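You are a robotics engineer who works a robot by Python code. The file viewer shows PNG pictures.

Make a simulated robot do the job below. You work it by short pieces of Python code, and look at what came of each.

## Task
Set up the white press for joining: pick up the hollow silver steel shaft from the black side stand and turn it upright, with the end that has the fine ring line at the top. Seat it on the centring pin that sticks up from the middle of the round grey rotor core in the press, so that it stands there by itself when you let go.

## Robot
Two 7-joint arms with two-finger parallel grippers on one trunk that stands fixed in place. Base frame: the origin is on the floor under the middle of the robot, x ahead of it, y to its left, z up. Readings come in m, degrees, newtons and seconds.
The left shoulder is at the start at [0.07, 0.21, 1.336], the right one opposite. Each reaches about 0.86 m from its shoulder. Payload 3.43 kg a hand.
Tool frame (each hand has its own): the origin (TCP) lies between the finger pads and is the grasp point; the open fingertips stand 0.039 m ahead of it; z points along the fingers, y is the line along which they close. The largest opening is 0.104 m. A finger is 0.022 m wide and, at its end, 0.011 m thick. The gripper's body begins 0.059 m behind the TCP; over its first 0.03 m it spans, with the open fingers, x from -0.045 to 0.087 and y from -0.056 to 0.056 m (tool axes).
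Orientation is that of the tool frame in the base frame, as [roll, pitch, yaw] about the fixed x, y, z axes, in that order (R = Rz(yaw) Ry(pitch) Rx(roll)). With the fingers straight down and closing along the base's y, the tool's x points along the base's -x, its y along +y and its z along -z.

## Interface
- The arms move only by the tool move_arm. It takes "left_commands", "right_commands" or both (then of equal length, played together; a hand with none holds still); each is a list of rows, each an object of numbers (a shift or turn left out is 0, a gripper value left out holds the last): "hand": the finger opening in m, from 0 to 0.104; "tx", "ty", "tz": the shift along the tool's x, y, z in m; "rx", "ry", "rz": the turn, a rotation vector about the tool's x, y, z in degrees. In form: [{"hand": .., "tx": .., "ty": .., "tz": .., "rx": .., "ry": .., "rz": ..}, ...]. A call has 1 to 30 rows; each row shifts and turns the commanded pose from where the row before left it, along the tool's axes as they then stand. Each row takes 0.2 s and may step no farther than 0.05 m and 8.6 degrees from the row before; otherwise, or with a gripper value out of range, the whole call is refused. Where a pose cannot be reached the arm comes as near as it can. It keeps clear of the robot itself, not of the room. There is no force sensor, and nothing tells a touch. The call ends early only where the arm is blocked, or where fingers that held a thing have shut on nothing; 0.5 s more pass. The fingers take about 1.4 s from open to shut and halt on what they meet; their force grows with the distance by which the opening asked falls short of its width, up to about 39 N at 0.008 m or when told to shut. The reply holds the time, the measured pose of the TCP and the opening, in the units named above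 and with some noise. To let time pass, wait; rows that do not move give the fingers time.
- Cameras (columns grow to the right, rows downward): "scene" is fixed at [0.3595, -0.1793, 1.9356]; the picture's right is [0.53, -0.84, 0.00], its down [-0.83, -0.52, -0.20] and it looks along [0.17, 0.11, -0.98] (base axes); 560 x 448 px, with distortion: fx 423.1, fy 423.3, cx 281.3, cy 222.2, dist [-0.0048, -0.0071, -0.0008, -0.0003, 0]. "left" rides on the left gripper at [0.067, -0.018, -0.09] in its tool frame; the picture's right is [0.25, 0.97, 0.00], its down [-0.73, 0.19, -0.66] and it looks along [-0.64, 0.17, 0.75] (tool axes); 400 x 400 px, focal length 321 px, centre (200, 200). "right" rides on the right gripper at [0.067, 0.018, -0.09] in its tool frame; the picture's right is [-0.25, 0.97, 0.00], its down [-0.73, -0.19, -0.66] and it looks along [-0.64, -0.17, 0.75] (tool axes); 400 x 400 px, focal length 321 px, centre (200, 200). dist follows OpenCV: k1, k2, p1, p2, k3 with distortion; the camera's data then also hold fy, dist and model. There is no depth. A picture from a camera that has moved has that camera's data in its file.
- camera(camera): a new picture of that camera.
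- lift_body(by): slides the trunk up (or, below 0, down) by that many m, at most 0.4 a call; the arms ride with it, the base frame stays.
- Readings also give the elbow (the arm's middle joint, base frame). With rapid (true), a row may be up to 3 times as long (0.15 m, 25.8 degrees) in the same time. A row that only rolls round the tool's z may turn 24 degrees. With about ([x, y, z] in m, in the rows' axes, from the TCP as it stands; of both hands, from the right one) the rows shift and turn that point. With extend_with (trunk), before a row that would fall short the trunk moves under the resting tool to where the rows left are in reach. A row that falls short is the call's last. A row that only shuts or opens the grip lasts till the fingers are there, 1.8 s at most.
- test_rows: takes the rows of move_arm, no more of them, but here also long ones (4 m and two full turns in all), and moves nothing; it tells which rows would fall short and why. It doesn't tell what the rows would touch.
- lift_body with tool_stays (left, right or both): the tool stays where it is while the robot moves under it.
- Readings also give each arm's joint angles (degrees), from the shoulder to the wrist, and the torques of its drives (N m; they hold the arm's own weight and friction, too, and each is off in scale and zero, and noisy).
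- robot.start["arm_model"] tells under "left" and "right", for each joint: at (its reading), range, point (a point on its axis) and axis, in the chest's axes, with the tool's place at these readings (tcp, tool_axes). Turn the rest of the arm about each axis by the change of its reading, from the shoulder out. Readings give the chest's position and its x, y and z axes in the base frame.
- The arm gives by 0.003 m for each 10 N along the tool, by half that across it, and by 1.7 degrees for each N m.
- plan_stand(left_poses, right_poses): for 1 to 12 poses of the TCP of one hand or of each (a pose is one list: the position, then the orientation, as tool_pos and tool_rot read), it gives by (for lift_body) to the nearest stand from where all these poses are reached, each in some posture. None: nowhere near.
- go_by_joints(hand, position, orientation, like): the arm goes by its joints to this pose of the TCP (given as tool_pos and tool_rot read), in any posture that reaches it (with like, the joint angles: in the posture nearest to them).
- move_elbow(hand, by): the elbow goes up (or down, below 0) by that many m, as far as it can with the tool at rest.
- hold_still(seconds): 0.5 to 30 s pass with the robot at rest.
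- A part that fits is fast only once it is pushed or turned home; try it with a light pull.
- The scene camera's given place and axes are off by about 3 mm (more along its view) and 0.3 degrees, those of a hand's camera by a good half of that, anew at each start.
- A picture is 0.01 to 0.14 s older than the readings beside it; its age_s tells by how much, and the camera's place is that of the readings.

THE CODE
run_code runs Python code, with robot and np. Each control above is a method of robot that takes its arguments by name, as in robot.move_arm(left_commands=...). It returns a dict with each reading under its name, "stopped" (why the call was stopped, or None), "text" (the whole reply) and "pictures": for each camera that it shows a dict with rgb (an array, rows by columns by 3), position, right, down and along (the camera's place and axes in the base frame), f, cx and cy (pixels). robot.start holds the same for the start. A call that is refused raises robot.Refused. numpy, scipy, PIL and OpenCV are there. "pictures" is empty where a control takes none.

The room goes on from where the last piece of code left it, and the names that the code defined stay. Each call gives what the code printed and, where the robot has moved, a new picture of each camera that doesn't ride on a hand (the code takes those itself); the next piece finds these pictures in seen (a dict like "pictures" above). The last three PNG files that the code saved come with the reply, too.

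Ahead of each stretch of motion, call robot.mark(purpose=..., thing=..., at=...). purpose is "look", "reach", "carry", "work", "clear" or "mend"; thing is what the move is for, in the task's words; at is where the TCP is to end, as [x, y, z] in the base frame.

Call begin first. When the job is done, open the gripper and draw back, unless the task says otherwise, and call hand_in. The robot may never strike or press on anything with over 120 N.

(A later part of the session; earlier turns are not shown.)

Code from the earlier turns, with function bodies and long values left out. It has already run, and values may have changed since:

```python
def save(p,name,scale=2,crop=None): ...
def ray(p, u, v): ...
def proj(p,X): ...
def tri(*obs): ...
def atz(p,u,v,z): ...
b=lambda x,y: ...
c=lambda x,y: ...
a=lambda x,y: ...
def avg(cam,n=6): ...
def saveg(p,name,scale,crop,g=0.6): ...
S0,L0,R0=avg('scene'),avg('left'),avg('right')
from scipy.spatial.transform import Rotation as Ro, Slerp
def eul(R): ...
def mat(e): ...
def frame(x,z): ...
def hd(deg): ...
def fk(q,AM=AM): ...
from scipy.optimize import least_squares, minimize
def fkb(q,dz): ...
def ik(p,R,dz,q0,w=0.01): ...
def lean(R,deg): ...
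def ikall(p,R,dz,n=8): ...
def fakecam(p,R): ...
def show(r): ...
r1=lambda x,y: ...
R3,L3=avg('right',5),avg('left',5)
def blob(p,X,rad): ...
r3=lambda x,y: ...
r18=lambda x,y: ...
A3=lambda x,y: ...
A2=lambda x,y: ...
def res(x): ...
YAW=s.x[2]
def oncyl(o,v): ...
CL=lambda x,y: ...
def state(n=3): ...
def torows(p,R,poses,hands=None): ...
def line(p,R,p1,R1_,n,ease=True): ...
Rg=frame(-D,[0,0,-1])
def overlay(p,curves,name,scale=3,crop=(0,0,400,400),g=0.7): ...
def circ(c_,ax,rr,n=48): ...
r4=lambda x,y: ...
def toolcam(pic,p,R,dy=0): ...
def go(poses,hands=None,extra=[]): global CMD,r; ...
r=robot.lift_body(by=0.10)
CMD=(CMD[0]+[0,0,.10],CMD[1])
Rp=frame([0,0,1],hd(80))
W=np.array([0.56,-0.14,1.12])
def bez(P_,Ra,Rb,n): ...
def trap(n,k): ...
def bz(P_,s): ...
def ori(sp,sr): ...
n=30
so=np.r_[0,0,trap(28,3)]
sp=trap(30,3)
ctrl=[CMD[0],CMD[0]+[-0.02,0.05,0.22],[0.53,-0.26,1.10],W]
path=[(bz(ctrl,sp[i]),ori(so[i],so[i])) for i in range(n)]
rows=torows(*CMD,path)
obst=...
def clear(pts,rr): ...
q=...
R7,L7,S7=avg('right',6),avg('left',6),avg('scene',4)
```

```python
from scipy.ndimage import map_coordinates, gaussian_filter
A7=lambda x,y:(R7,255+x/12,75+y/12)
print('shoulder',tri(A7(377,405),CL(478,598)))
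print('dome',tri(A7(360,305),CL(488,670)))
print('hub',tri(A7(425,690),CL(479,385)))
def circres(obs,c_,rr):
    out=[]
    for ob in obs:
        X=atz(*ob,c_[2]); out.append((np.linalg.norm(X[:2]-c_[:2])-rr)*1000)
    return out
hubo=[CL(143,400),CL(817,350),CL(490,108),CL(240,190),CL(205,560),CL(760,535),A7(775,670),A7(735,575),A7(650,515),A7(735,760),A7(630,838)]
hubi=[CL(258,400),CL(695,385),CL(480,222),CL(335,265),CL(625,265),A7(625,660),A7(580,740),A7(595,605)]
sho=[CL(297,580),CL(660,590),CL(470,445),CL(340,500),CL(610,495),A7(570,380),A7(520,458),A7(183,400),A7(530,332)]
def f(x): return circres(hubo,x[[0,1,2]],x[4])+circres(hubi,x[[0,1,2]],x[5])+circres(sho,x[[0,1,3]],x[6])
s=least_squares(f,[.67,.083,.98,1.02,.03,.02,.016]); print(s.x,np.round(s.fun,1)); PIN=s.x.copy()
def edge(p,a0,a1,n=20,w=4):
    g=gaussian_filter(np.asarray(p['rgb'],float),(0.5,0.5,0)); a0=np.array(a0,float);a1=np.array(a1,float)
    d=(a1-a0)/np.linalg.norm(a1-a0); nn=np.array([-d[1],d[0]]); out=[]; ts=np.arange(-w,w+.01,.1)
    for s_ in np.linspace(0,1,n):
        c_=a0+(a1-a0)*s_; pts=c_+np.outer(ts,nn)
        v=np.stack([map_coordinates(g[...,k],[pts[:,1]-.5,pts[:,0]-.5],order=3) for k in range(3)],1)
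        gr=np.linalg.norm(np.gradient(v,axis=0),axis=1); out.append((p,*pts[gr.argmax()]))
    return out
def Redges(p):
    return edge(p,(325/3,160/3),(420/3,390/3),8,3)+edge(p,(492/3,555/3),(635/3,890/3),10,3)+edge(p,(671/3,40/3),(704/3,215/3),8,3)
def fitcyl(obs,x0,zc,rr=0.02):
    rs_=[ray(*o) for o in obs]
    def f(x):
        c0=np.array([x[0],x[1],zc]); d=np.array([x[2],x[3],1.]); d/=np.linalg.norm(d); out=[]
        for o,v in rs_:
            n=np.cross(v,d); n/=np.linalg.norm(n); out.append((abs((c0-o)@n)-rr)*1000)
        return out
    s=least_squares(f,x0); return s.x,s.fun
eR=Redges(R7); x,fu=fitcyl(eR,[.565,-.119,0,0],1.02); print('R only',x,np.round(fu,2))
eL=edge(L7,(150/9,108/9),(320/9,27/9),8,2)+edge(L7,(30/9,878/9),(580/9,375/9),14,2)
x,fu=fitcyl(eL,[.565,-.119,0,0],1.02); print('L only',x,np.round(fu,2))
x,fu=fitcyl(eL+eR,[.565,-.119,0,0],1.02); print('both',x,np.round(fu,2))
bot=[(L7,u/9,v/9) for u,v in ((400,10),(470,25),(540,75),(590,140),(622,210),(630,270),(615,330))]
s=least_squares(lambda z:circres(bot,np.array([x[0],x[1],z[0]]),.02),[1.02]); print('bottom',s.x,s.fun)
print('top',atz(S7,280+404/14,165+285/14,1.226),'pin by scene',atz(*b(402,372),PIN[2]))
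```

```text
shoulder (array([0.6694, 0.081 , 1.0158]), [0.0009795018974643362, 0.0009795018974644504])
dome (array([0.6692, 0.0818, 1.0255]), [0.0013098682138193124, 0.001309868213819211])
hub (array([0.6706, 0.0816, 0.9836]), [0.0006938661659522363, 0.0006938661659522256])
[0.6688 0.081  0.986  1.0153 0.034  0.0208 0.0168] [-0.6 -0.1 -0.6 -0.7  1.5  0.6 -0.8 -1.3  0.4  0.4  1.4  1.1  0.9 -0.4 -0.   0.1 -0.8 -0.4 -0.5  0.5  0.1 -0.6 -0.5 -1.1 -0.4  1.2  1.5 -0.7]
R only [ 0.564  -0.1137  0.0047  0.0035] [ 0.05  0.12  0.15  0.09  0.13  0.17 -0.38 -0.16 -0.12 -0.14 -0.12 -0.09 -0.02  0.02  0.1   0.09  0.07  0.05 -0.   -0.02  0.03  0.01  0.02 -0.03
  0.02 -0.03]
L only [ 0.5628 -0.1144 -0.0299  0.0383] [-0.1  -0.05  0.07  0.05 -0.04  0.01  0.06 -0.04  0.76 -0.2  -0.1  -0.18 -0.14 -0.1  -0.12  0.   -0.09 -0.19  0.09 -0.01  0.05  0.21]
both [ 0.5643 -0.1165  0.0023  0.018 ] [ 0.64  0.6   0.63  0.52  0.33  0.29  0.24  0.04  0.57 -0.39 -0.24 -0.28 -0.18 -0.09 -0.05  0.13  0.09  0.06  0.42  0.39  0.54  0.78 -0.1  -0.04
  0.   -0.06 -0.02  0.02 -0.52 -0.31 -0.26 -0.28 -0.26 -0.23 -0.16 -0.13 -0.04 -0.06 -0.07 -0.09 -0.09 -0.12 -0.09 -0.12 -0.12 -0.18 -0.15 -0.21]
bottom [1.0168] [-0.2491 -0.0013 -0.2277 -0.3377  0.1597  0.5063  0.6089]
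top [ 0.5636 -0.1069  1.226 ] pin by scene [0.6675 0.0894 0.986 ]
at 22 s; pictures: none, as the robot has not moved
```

```python
H=W+[0.1045,0.1965,0.036]
path=[(bz([W,W+[.02,.04,.055],H+[-.01,-.02,.025],H],(1-np.cos(np.pi*i/12))/2),Rp) for i in range(1,13)]
t=robot.test_rows(right_commands=torows(*CMD,path+[(H-[0,0,.07],Rp)]))['text']; print(t)
if t.startswith('every'):
    robot.mark(purpose='carry',thing='hollow silver steel shaft',at=H.tolist())
    go(path)
    R8,L8,S8=avg('right',6),avg('left',6),avg('scene',4)
    print(R8['position']-R7['position'],R8['along'],L8['position'])
    saveg(R8,'a.png',2,None,0.8); saveg(L8,'b.png',5,(120,90,290,330),0.8); saveg(S8,'c.png',8,(200,50,320,170),0.8)
```

```text
every row is in reach
{'stopped': None, 't': 25.7, 'right_tool_pos': [0.6643, 0.0566, 1.1545], 'right_tool_rot': [-177.2, -89.9, 77.3], 'right_gripper_width': 0.0398, 'right_joint angles': [76.5, 21.6, -103.8, 63.8, 19.9, 36.8, -94.4], 'right_joint torques': [28.9, 1.59, 8.58, 0.77, 3.54, 0.44, -0.04], 'right_elbow': [0.4003, -0.3119, 1.2461], 'left_tool_pos': [0.5144, 0.0355, 1.3004], 'chest position': [0.0081, -0.0003, 1.3349]}
[0.1035 0.1981 0.0339] [-0.0347  0.77   -0.6371] [0.4465 0.0184 1.392 ]
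at 26 s; pictures: scene, a.png, b.png, c.png
```

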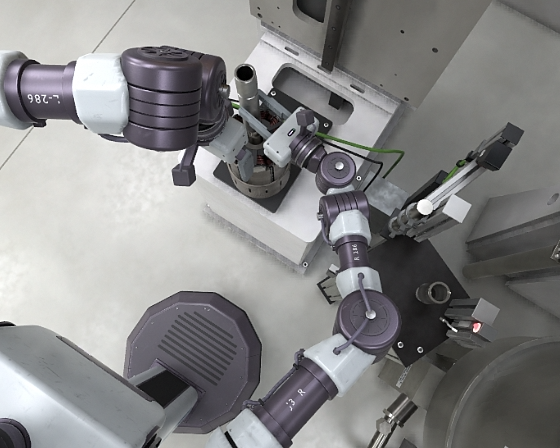

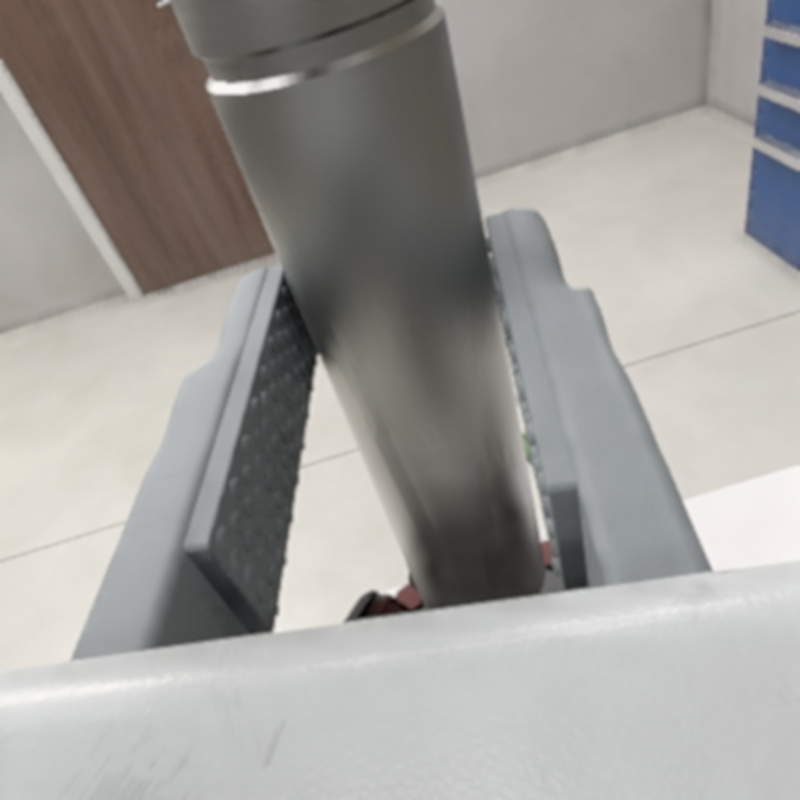

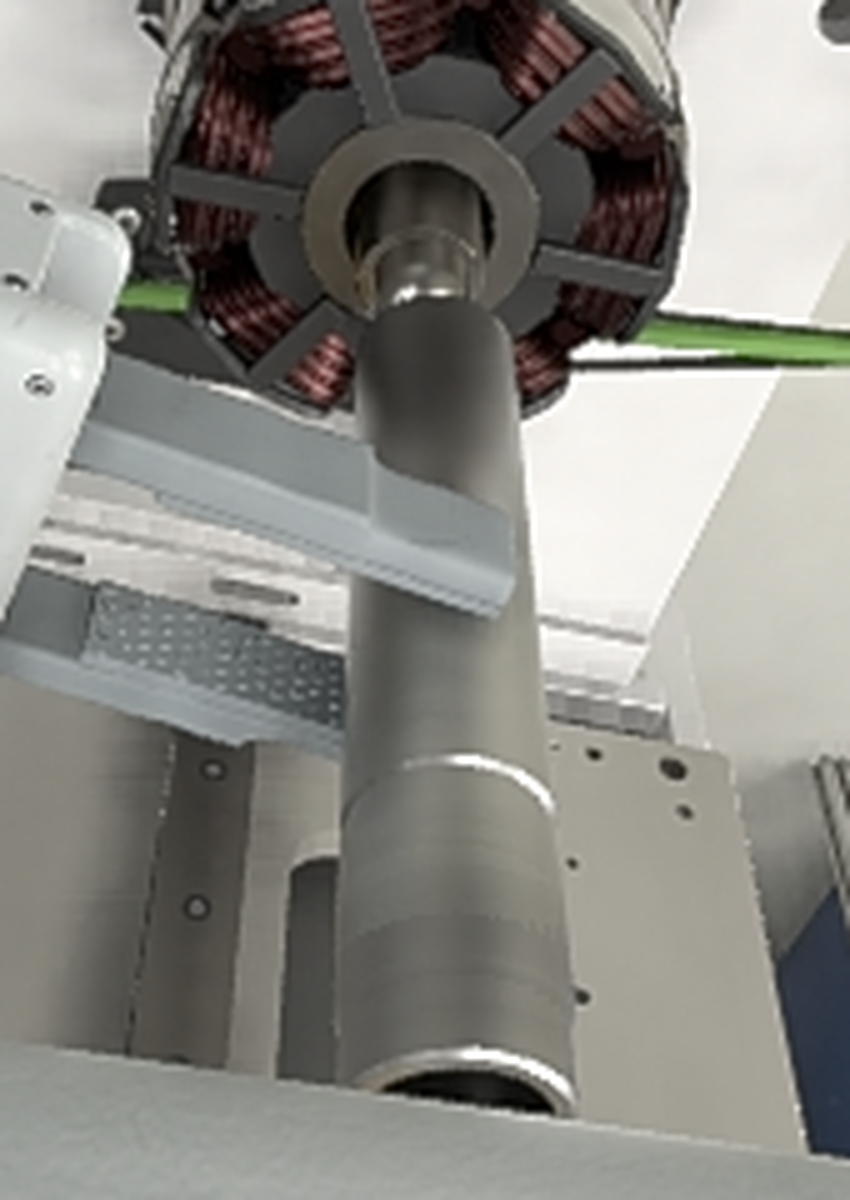

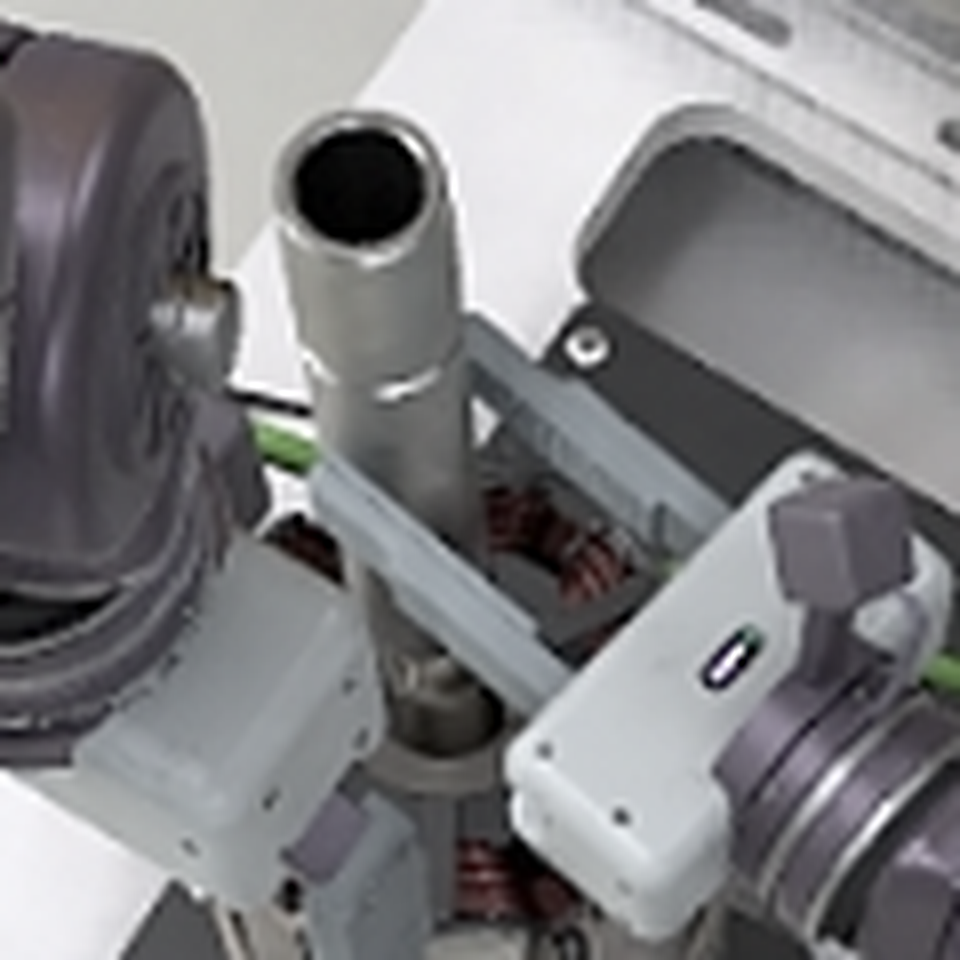

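```python
B8=lambda x,y:(120+x/5,90+y/5)
eL=edge(L8,B8(516,375),B8(530,520),6,2)+edge(L8,B8(535,570),B8(543,670),5,2)+edge(L8,B8(558,850),B8(575,1070),6,2)+edge(L8,B8(357,370),B8(356,430),4,2)+edge(L8,B8(350,585),B8(347,645),4,2)+edge(L8,B8(339,880),B8(335,1060),6,2)
eR=Redges(R8)
for nm,e in (('R',eR),('L',eL),('both',eR+eL)):
    x,fu=fitcyl(e,[.669,.081,0,0],1.05); print(nm,x,np.round(fu,1))
# pin centre in this same left picture
def refine_circle(p,c_,rr,angs,w=1.5):
    g=gaussian_filter(np.asarray(p['rgb'],float),(0.4,0.4,0)); out=[]
    for a_ in np.radians(angs):
        dr=np.linspace(-w,w,41)*1e-3; pts=proj(p,np.array(c_)+np.outer(rr+dr,[np.cos(a_),np.sin(a_),0]))
        v=np.stack([map_coordinates(g[...,k],[pts[:,1]-.5,pts[:,0]-.5],order=3) for k in range(3)],1)
        out.append((p,*pts[np.linalg.norm(np.gradient(v,axis=0),axis=1).argmax()]))
    return out
def hubfit(p):
    c_=np.array([PIN[0],PIN[1],.985])
    ob=refine_circle(p,c_,.0342,np.arange(75,320,8),2.2)
    s=least_squares(lambda x:circres(ob,np.array([x[0],x[1],.985]),x[2]),[c_[0],c_[1],.034],loss='soft_l1',f_scale=.3); return s.x
for nm,p_ in (('L0',L0),('L3',L3),('L7',L7),('L8',L8)): print(nm,hubfit(p_))
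print('top by scene',atz(S8,200+359/8,50+186/8,1.26))
x,fu=fitcyl(eR+eL,[.669,.081,0,0],1.05)
overlay(L8,[(circ([PIN[0],PIN[1],.985],[0,0,1],.034),'red'),(circ([PIN[0],PIN[1],1.0155],[0,0,1],.0168),'red'),(circ([PIN[0],PIN[1],1.051],[0,0,1],.02),'yellow'),(circ([x[0],x[1],1.051],[0,0,1],.02),'cyan')],'a.png',12,(165,105,245,185))
```

```text
R [ 0.6713  0.0666 -0.02    0.1277] [-0.1 -0.1 -0.1 -0.1  0.   0.   0.1 -0.3 -0.   0.1 -0.   0.   0.2  0.3  0.4  0.4  0.9 -1.9  0.4  0.3  0.2  0.1 -0.1 -0.2 -0.3 -0.5]
L [0.6697 0.0861 0.0071 0.0006] [-0.4  0.2 -0.4  0.  -0.5  0.  -0.1 -0.3  2.2 -0.1 -0.5 -0.8  0.2  0.4  0.5 -0.3 -0.6  0.8  0.7  0.4 -2.2 -0.  -0.1 -0.1 -0.4  0.5  0.4  0.3  0.1
 -0.1 -0.6]
both [ 0.6683  0.0856  0.0019 -0.0009] [ 0.1  0.1  0.1  0.1  0.2  0.2  0.3 -0.2  0.1  0.2  0.1  0.1  0.2  0.4  0.5  0.5  1.  -2.2  0.2  0.2  0.2  0.2  0.2  0.1  0.2  0.1 -0.5  0.1 -0.5
 -0.1 -0.6 -0.1 -0.2 -0.4  2.  -0.3 -0.6 -0.9  0.   0.2  0.3 -0.5 -0.8  0.6  0.5  0.3 -2.4 -0.2 -0.3 -0.3 -0.6  0.2  0.1  0.  -0.2 -0.3 -0.8]
L0 [0.6702 0.0814 0.0336]
L3 [0.6699 0.0814 0.0338]
L7 [0.6697 0.0801 0.0336]
L8 [0.6687 0.0823 0.0338]
top by scene [0.6681 0.0918 1.26  ]
at 26 s; pictures: a.png
```

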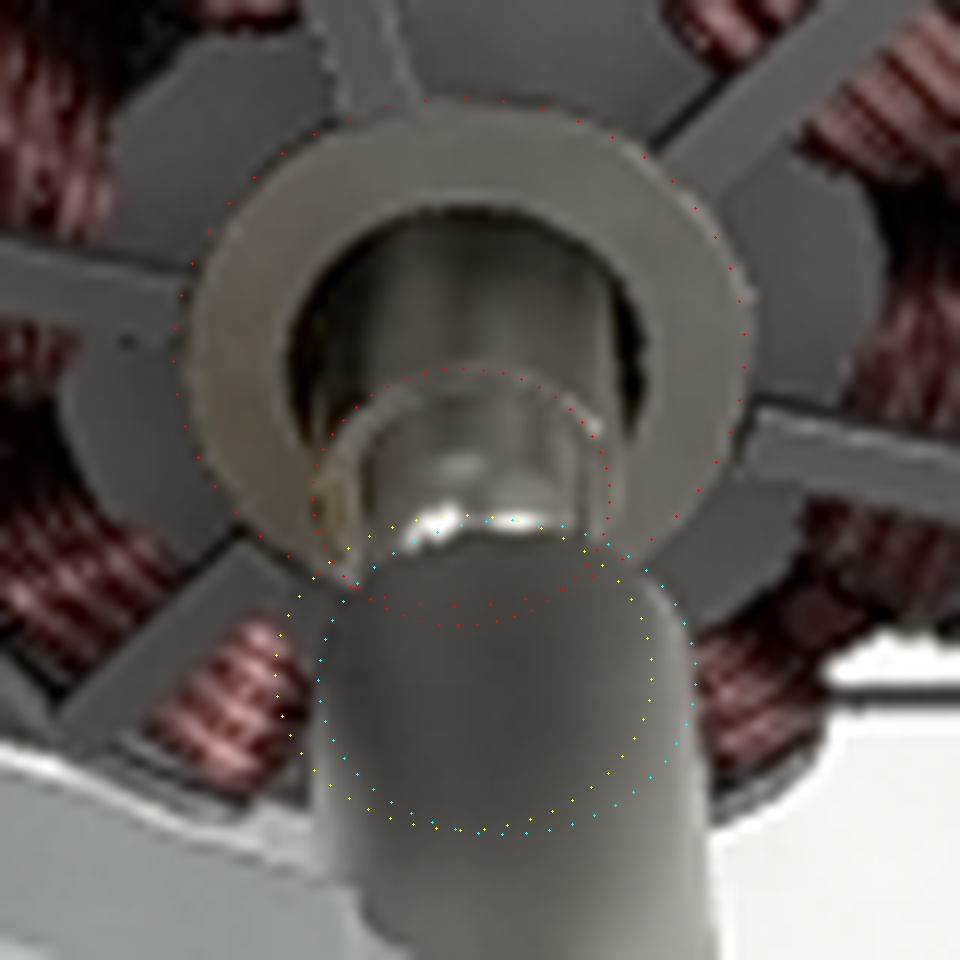

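```python
H2=H+[0.0006,-0.0032,-0.033]
path=[(bz([H,H+[.0006,-.0032,-.004],H+[.0006,-.0032,-.012],H2],(1-np.cos(np.pi*i/9))/2),Rp) for i in range(1,10)]
robot.mark(purpose='carry',thing='hollow silver steel shaft',at=H2.tolist())
go(path)
R9,L9=avg('right',5),avg('left',5)
print(R9['position']-R8['position'],R9['along'],L9['position'])
hc=hubfit(L9); print(hc)
overlay(L9,[(circ([hc[0],hc[1],.985],[0,0,1],.034),'red'),(circ([hc[0],hc[1],1.0155],[0,0,1],.0168),'red'),(circ([hc[0],hc[1],1.019],[0,0,1],.02),'yellow')],'a.png',12,(165,105,245,185))
saveg(R9,'b.png',2,None,0.8)
```

```text
{'stopped': None, 't': 27.9, 'right_tool_pos': [0.6651, 0.0526, 1.1213], 'right_tool_rot': [169.2, -89.9, 90.9], 'right_gripper_width': 0.0398, 'right_joint angles': [72.7, 20.0, -103.5, 58.9, 21.3, 40.1, -95.9], 'right_joint torques': [27.86, 1.28, 7.98, 1.25, 3.46, 0.61, -0.13], 'right_elbow': [0.3954, -0.3045, 1.2271], 'left_tool_pos': [0.5144, 0.0355, 1.3004], 'chest position': [0.0081, -0.0002, 1.3349]}
[ 0.0022 -0.005  -0.0329] [-0.036   0.769  -0.6383] [0.4465 0.0183 1.392 ]
[0.6688 0.0822 0.0338]
at 28 s; pictures: scene, a.png, b.png
```

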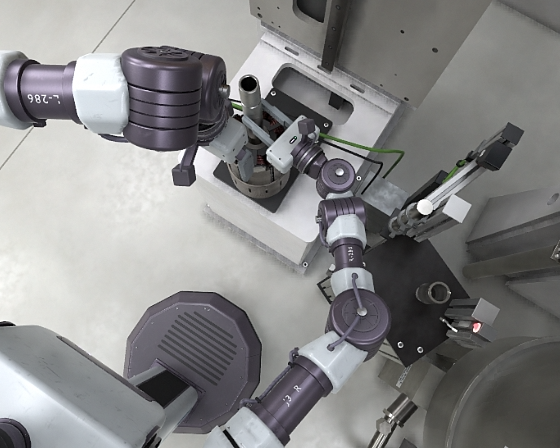

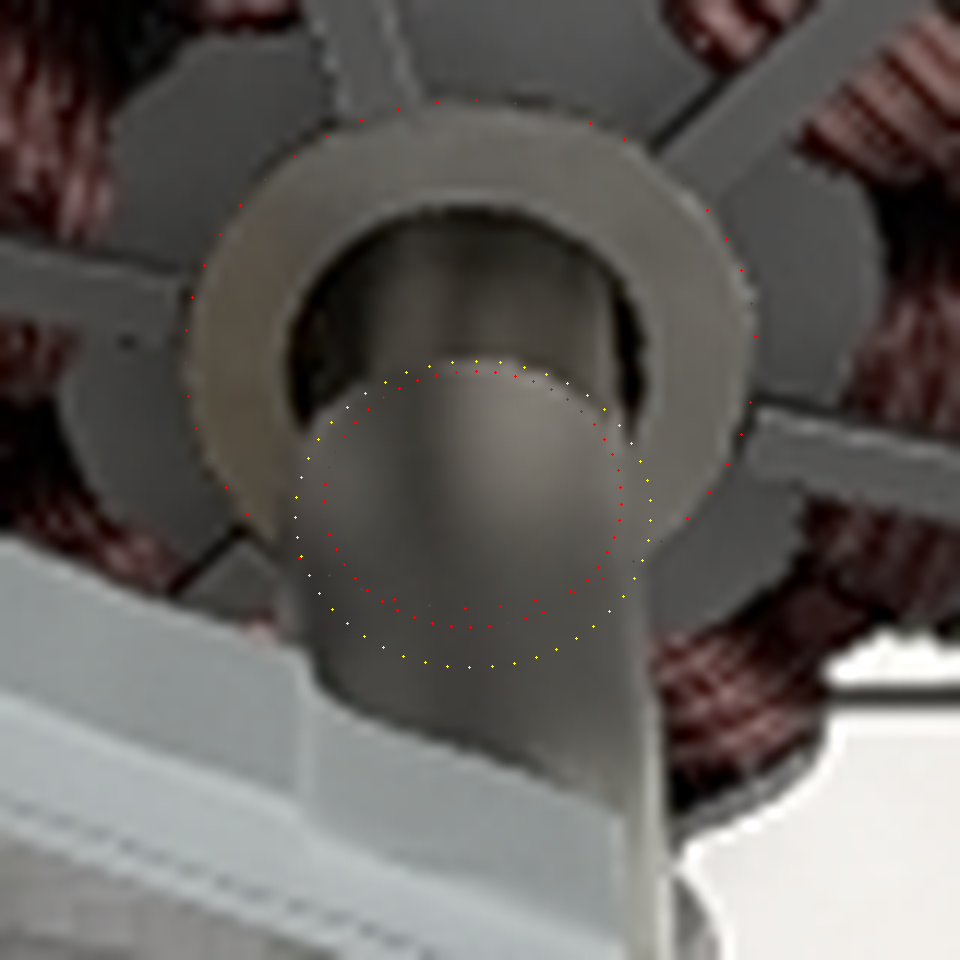

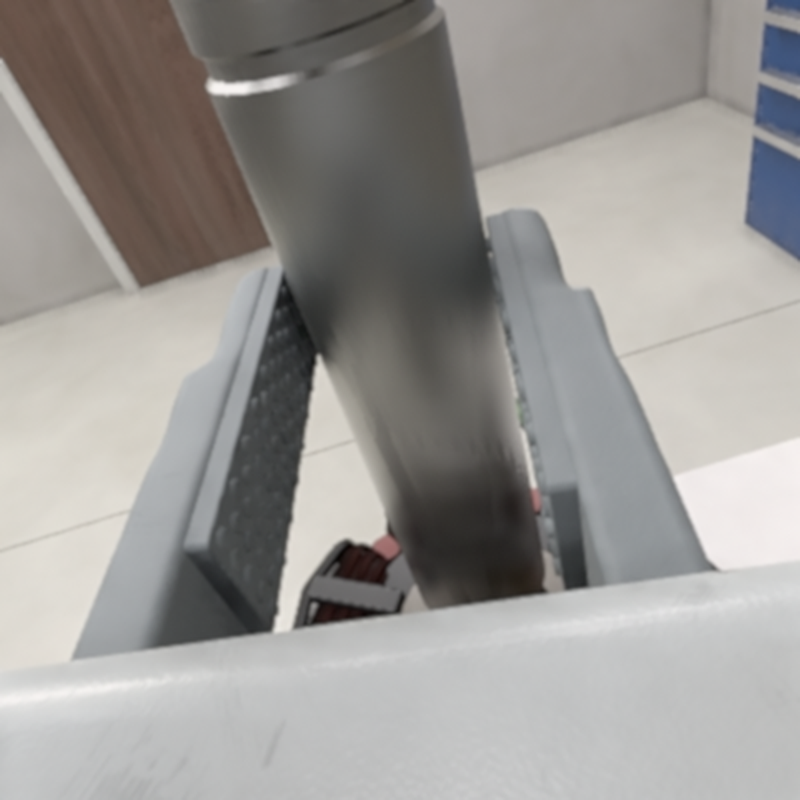

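```python
H3=H2+[-0.0003,0.0008,-0.006]
robot.mark(purpose='work',thing='hollow silver steel shaft on the centring pin',at=H3.tolist())
go(line(*CMD,H3,Rp,4))
R10,L10=avg('right',5),avg('left',5)
print(R10['position']-R9['position'],R10['along'],L10['position'])
hc=hubfit(L10); print(hc)
overlay(L10,[(circ([hc[0],hc[1],.985],[0,0,1],.034),'red'),(circ([hc[0],hc[1],1.0155],[0,0,1],.02),'yellow')],'a.png',12,(165,105,245,185))
saveg(R10,'b.png',2,None,0.8)
```

```text
{'stopped': None, 't': 29.0, 'right_tool_pos': [0.6647, 0.0528, 1.1187], 'right_tool_rot': [35.1, -89.5, -134.9], 'right_gripper_width': 0.0398, 'right_joint angles': [72.2, 19.6, -103.2, 57.9, 21.7, 40.6, -96.0], 'right_joint torques': [20.12, -0.01, 4.22, 0.77, 1.09, 0.33, -0.1], 'right_elbow': [0.396, -0.3009, 1.2248], 'left_tool_pos': [0.5139, 0.0336, 1.3019], 'chest position': [0.0063, -0.0021, 1.3344]}
[-0.0017 -0.0003 -0.0021] [-0.0309  0.7738 -0.6327] [0.4459 0.0166 1.3911]
[0.6701 0.0811 0.0336]
at 29 s; pictures: scene, a.png, b.png
```

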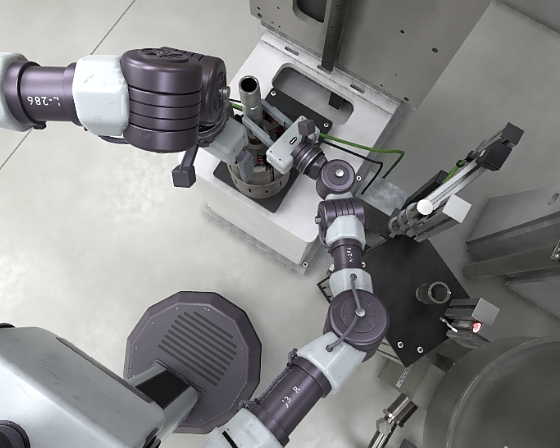

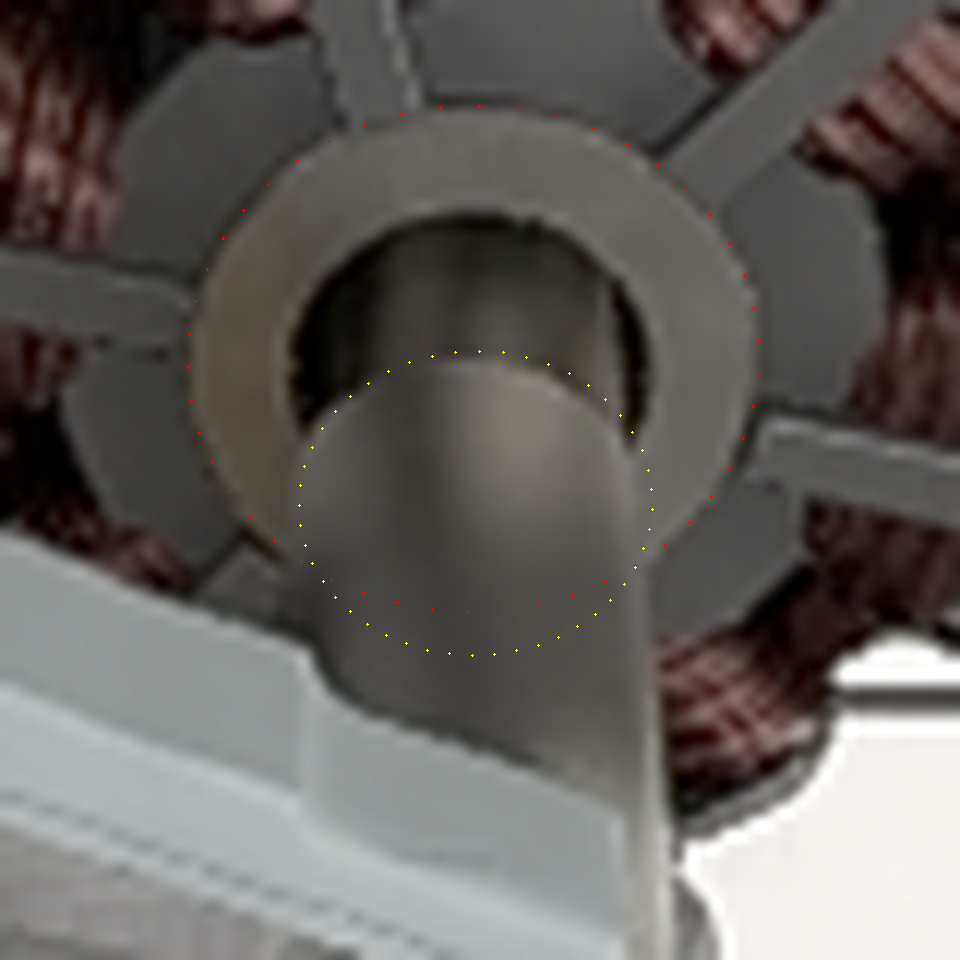

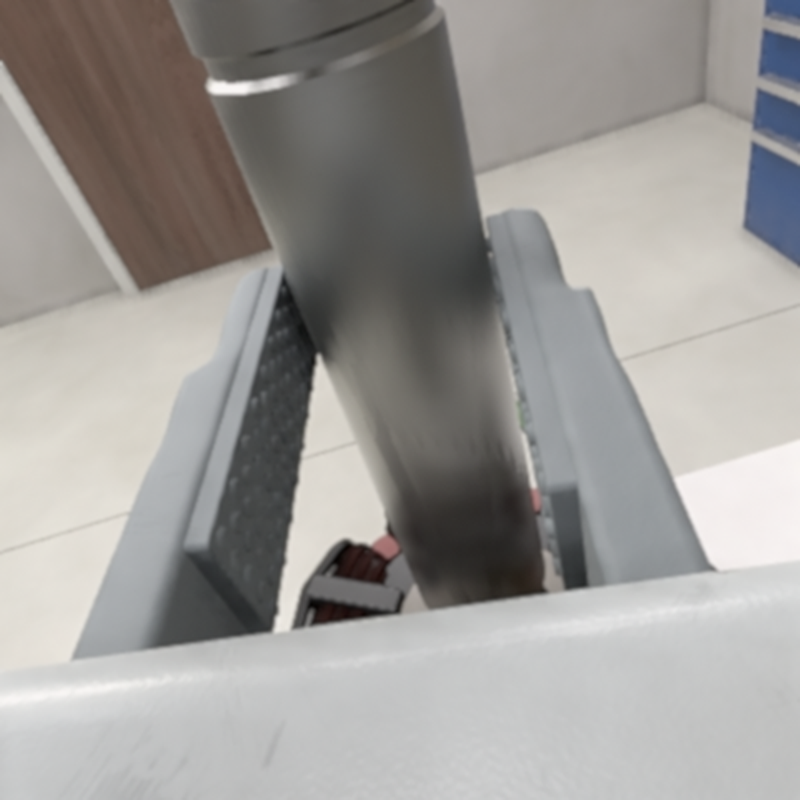

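```python
S10=avg('scene',4)
ctr=[0.6695,0.080,1.226]
u,v=proj(L10,ctr)[0]; print(u,v)
overlay(L10,[(circ(ctr,[0,0,1],.02),'red'),(circ(ctr,[0,0,1],.0155),'yellow')],'a.png',14,(int(u)-32,int(v)-32,int(u)+32,int(v)+32),0.9)
ob=refine_circle(L10,ctr,.0155,np.arange(0,360,10),3)
s=least_squares(lambda x:circres(ob,np.array([x[0],x[1],1.226]),x[2]),[ctr[0],ctr[1],.0155],loss='soft_l1',f_scale=.3); print('bore',s.x,np.round(s.fun,1))
h3=hubfit(L3)
overlay(L3,[(circ([h3[0],h3[1],1.0165],[0,0,1],.0168),'red'),(circ([h3[0],h3[1],1.0165],[0,0,1],s.x[2]),'yellow')],'b.png',14,(172,150,236,220),0.8)
```

```text
205.72714058872992 276.7653780156085
bore [0.6676 0.0797 0.015 ] [-0.1  0.6  0.4  0.1 -0.1 -0.4 -0.3 -0.7 -1.  -0.9 -0.  -0.5 -1.1  1.3  1.   0.6  0.5  0.5  0.4  0.9 -1.9  1.2 -1.5 -1.3 -0.9 -0.9 -0.6 -0.4 -0.
  0.1  0.3  0.1  0.1  3.4  1.2  0.4]
at 29 s; pictures: a.png, b.png
```

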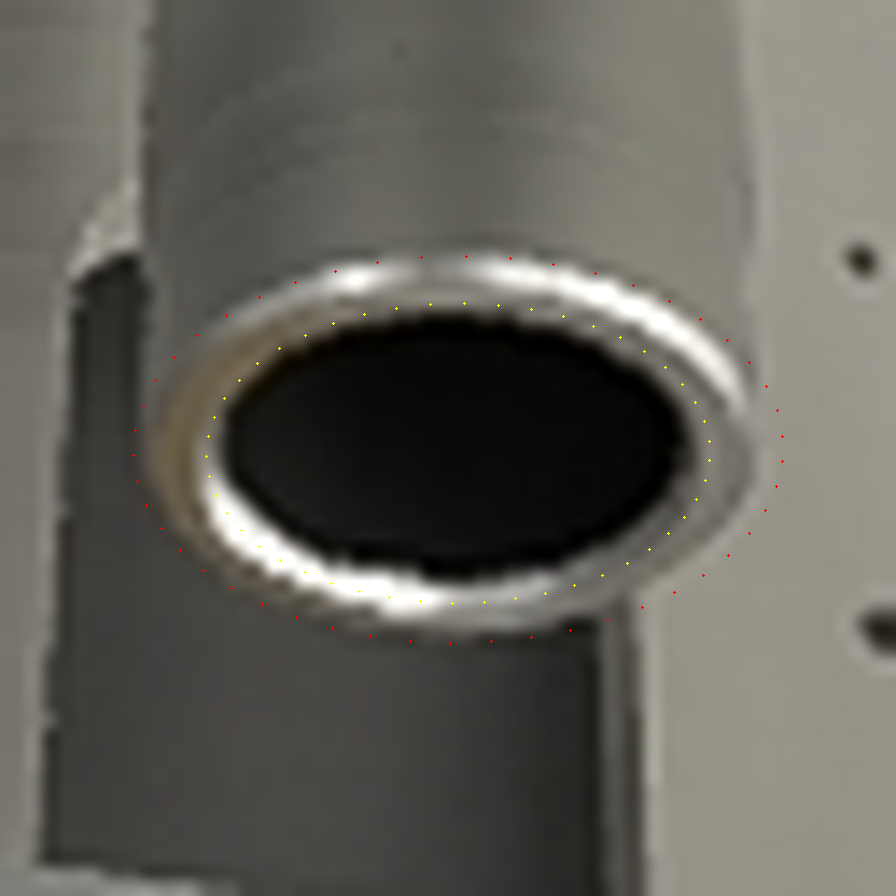

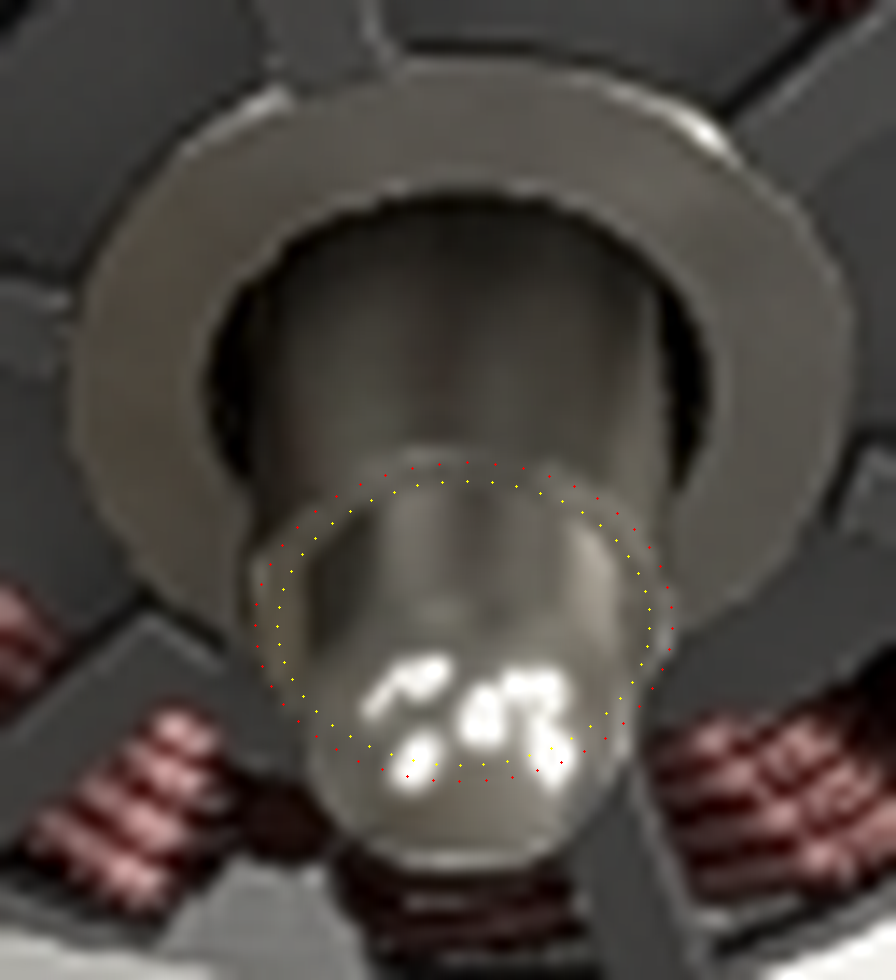

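```python
H4=H3-0.13*hd(80)+[0,0,0.02]
rows=[{'hand':0.085}]+torows(*CMD,line(*CMD,H4,Rp,8))
t=robot.test_rows(right_commands=rows)['text']; print(t)
if t.startswith('every'):
    robot.mark(purpose='clear',thing='hollow silver steel shaft',at=H4.tolist())
    r=robot.move_arm(right_commands=rows); show(r); CMD=(H4,Rp)
    R11,L11=avg('right',4),avg('left',4)
    hc=hubfit(L11); print(hc)
    overlay(L11,[(circ([hc[0],hc[1],z],[0,0,1],.02),'yellow') for z in (1.0165,1.226)],'a.png',5,(130,100,280,310))
    saveg(R11,'b.png',3,None,0.8)
```

```text
every row is in reach
{'stopped': None, 't': 32.6, 'right_tool_pos': [0.6424, -0.0728, 1.136], 'right_tool_rot': [175.7, -89.7, 84.4], 'right_gripper_width': 0.0851, 'right_joint angles': [75.3, 36.2, -107.2, 68.1, 26.0, 46.8, -93.2], 'right_joint torques': [21.81, 2.08, 5.65, 0.64, 1.48, 0.07, -0.12], 'right_elbow': [0.3618, -0.3939, 1.2474], 'left_tool_pos': [0.5142, 0.0338, 1.3019], 'chest position': [0.0066, -0.002, 1.3346]}
[0.6702 0.0814 0.0336]
at 33 s; pictures: scene, a.png, b.png
```

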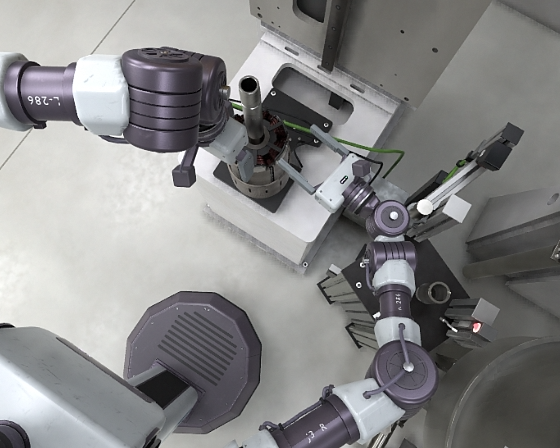

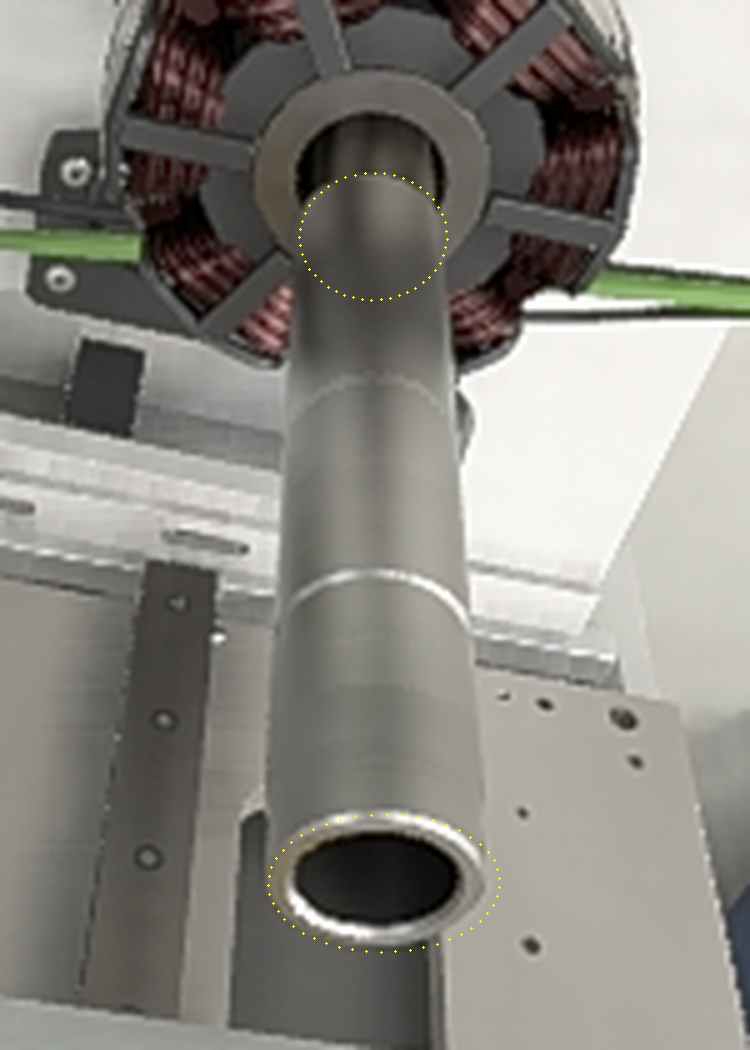

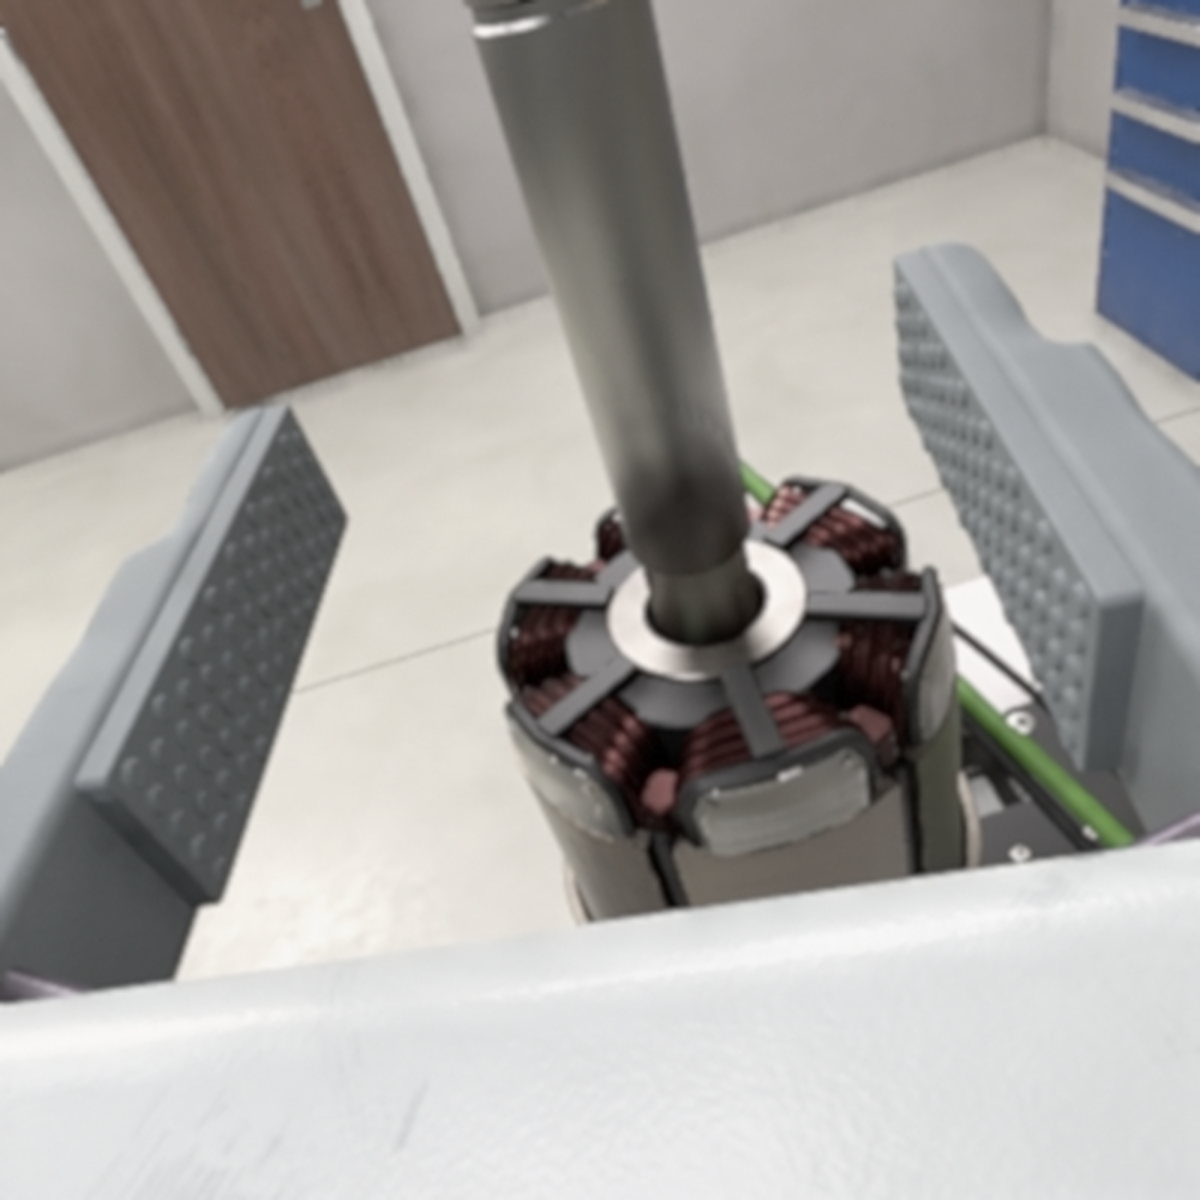

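```python
R12,L12=avg('right',4),avg('left',4)
B=lambda x,y:(130+x/5,100+y/5)
e=edge(R12,(487/3,70/3),(612/3,485/3),12,3)+edge(R12,(655/3,25/3),(736/3,440/3),12,3)+edge(L12,B(286,390),B(280,550),8,2)+edge(L12,B(462,470),B(469,590),8,2)
x,fu=fitcyl(e,[.669,.081,0,0],1.017); print(x,'lean deg',np.degrees(np.hypot(x[2],x[3])),np.abs(fu).max())
print('change',np.abs(L12['rgb']-L11['rgb']).mean())
saveg(R12,'a.png',5,(140,0,290,230),0.7)
```

```text
[ 0.6686  0.0816  0.0008 -0.0175] lean deg 1.0029268893181444 1.8329049999476175
change 4.891132291666667
at 33 s; pictures: a.png
```

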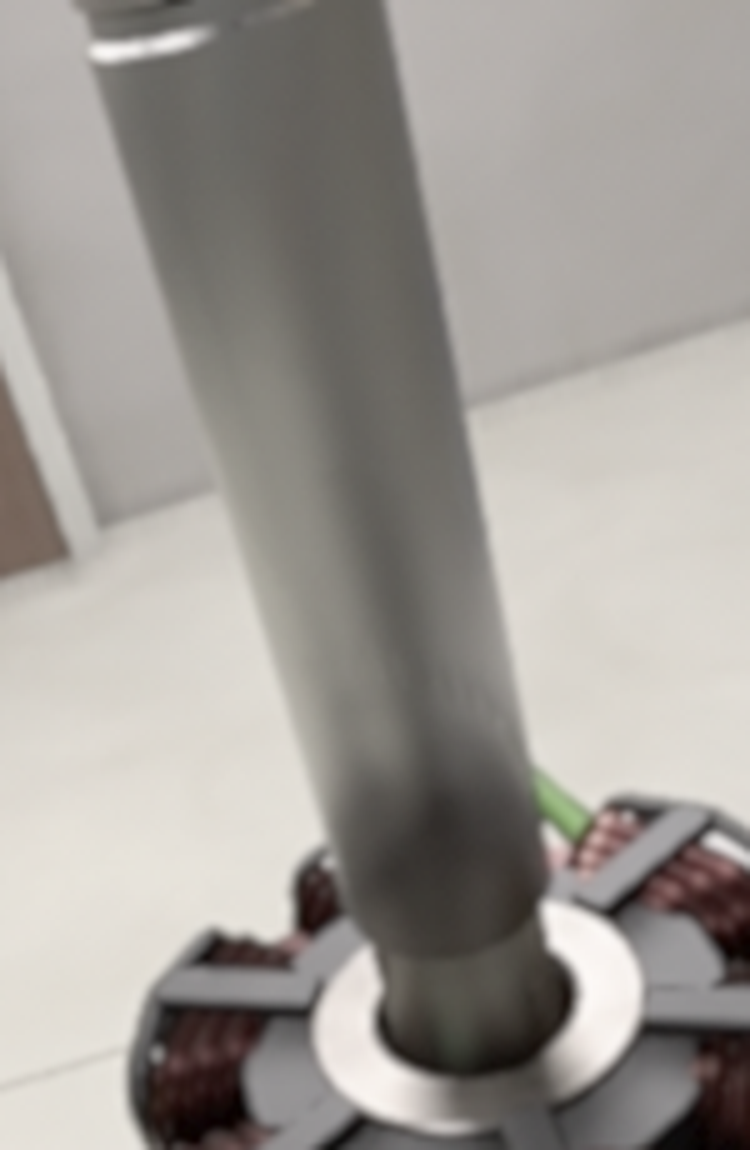

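```python
L13=avg('left',4)
for nm,p_ in (('held',L10),('free',L11),('later',L12),('now',L13)):
    g=np.asarray(p_['rgb']).mean(2); yy,xx=np.mgrid[:400,:400]+.5
    m=(g<35)&(np.hypot((xx-205)/20,(yy-276)/12)<1); print(nm,round(g.mean(),1),xx[m].mean().round(2),yy[m].mean().round(2),atz(p_,xx[m].mean(),yy[m].mean(),1.224),hubfit(p_)[:2])
```

```text
held 134.2 205.51 275.68 [0.6707 0.0802 1.224 ] [0.6701 0.0811]
free 135.2 205.54 275.55 [0.6707 0.0804 1.224 ] [0.6702 0.0814]
later 130.3 205.52 275.56 [0.6707 0.0804 1.224 ] [0.6702 0.0813]
now 134.4 205.54 275.55 [0.6707 0.0804 1.224 ] [0.6702 0.0813]
at 33 s; pictures: none, as the robot has not moved
```

Request:
hand_in()

```text
Handed in.
```

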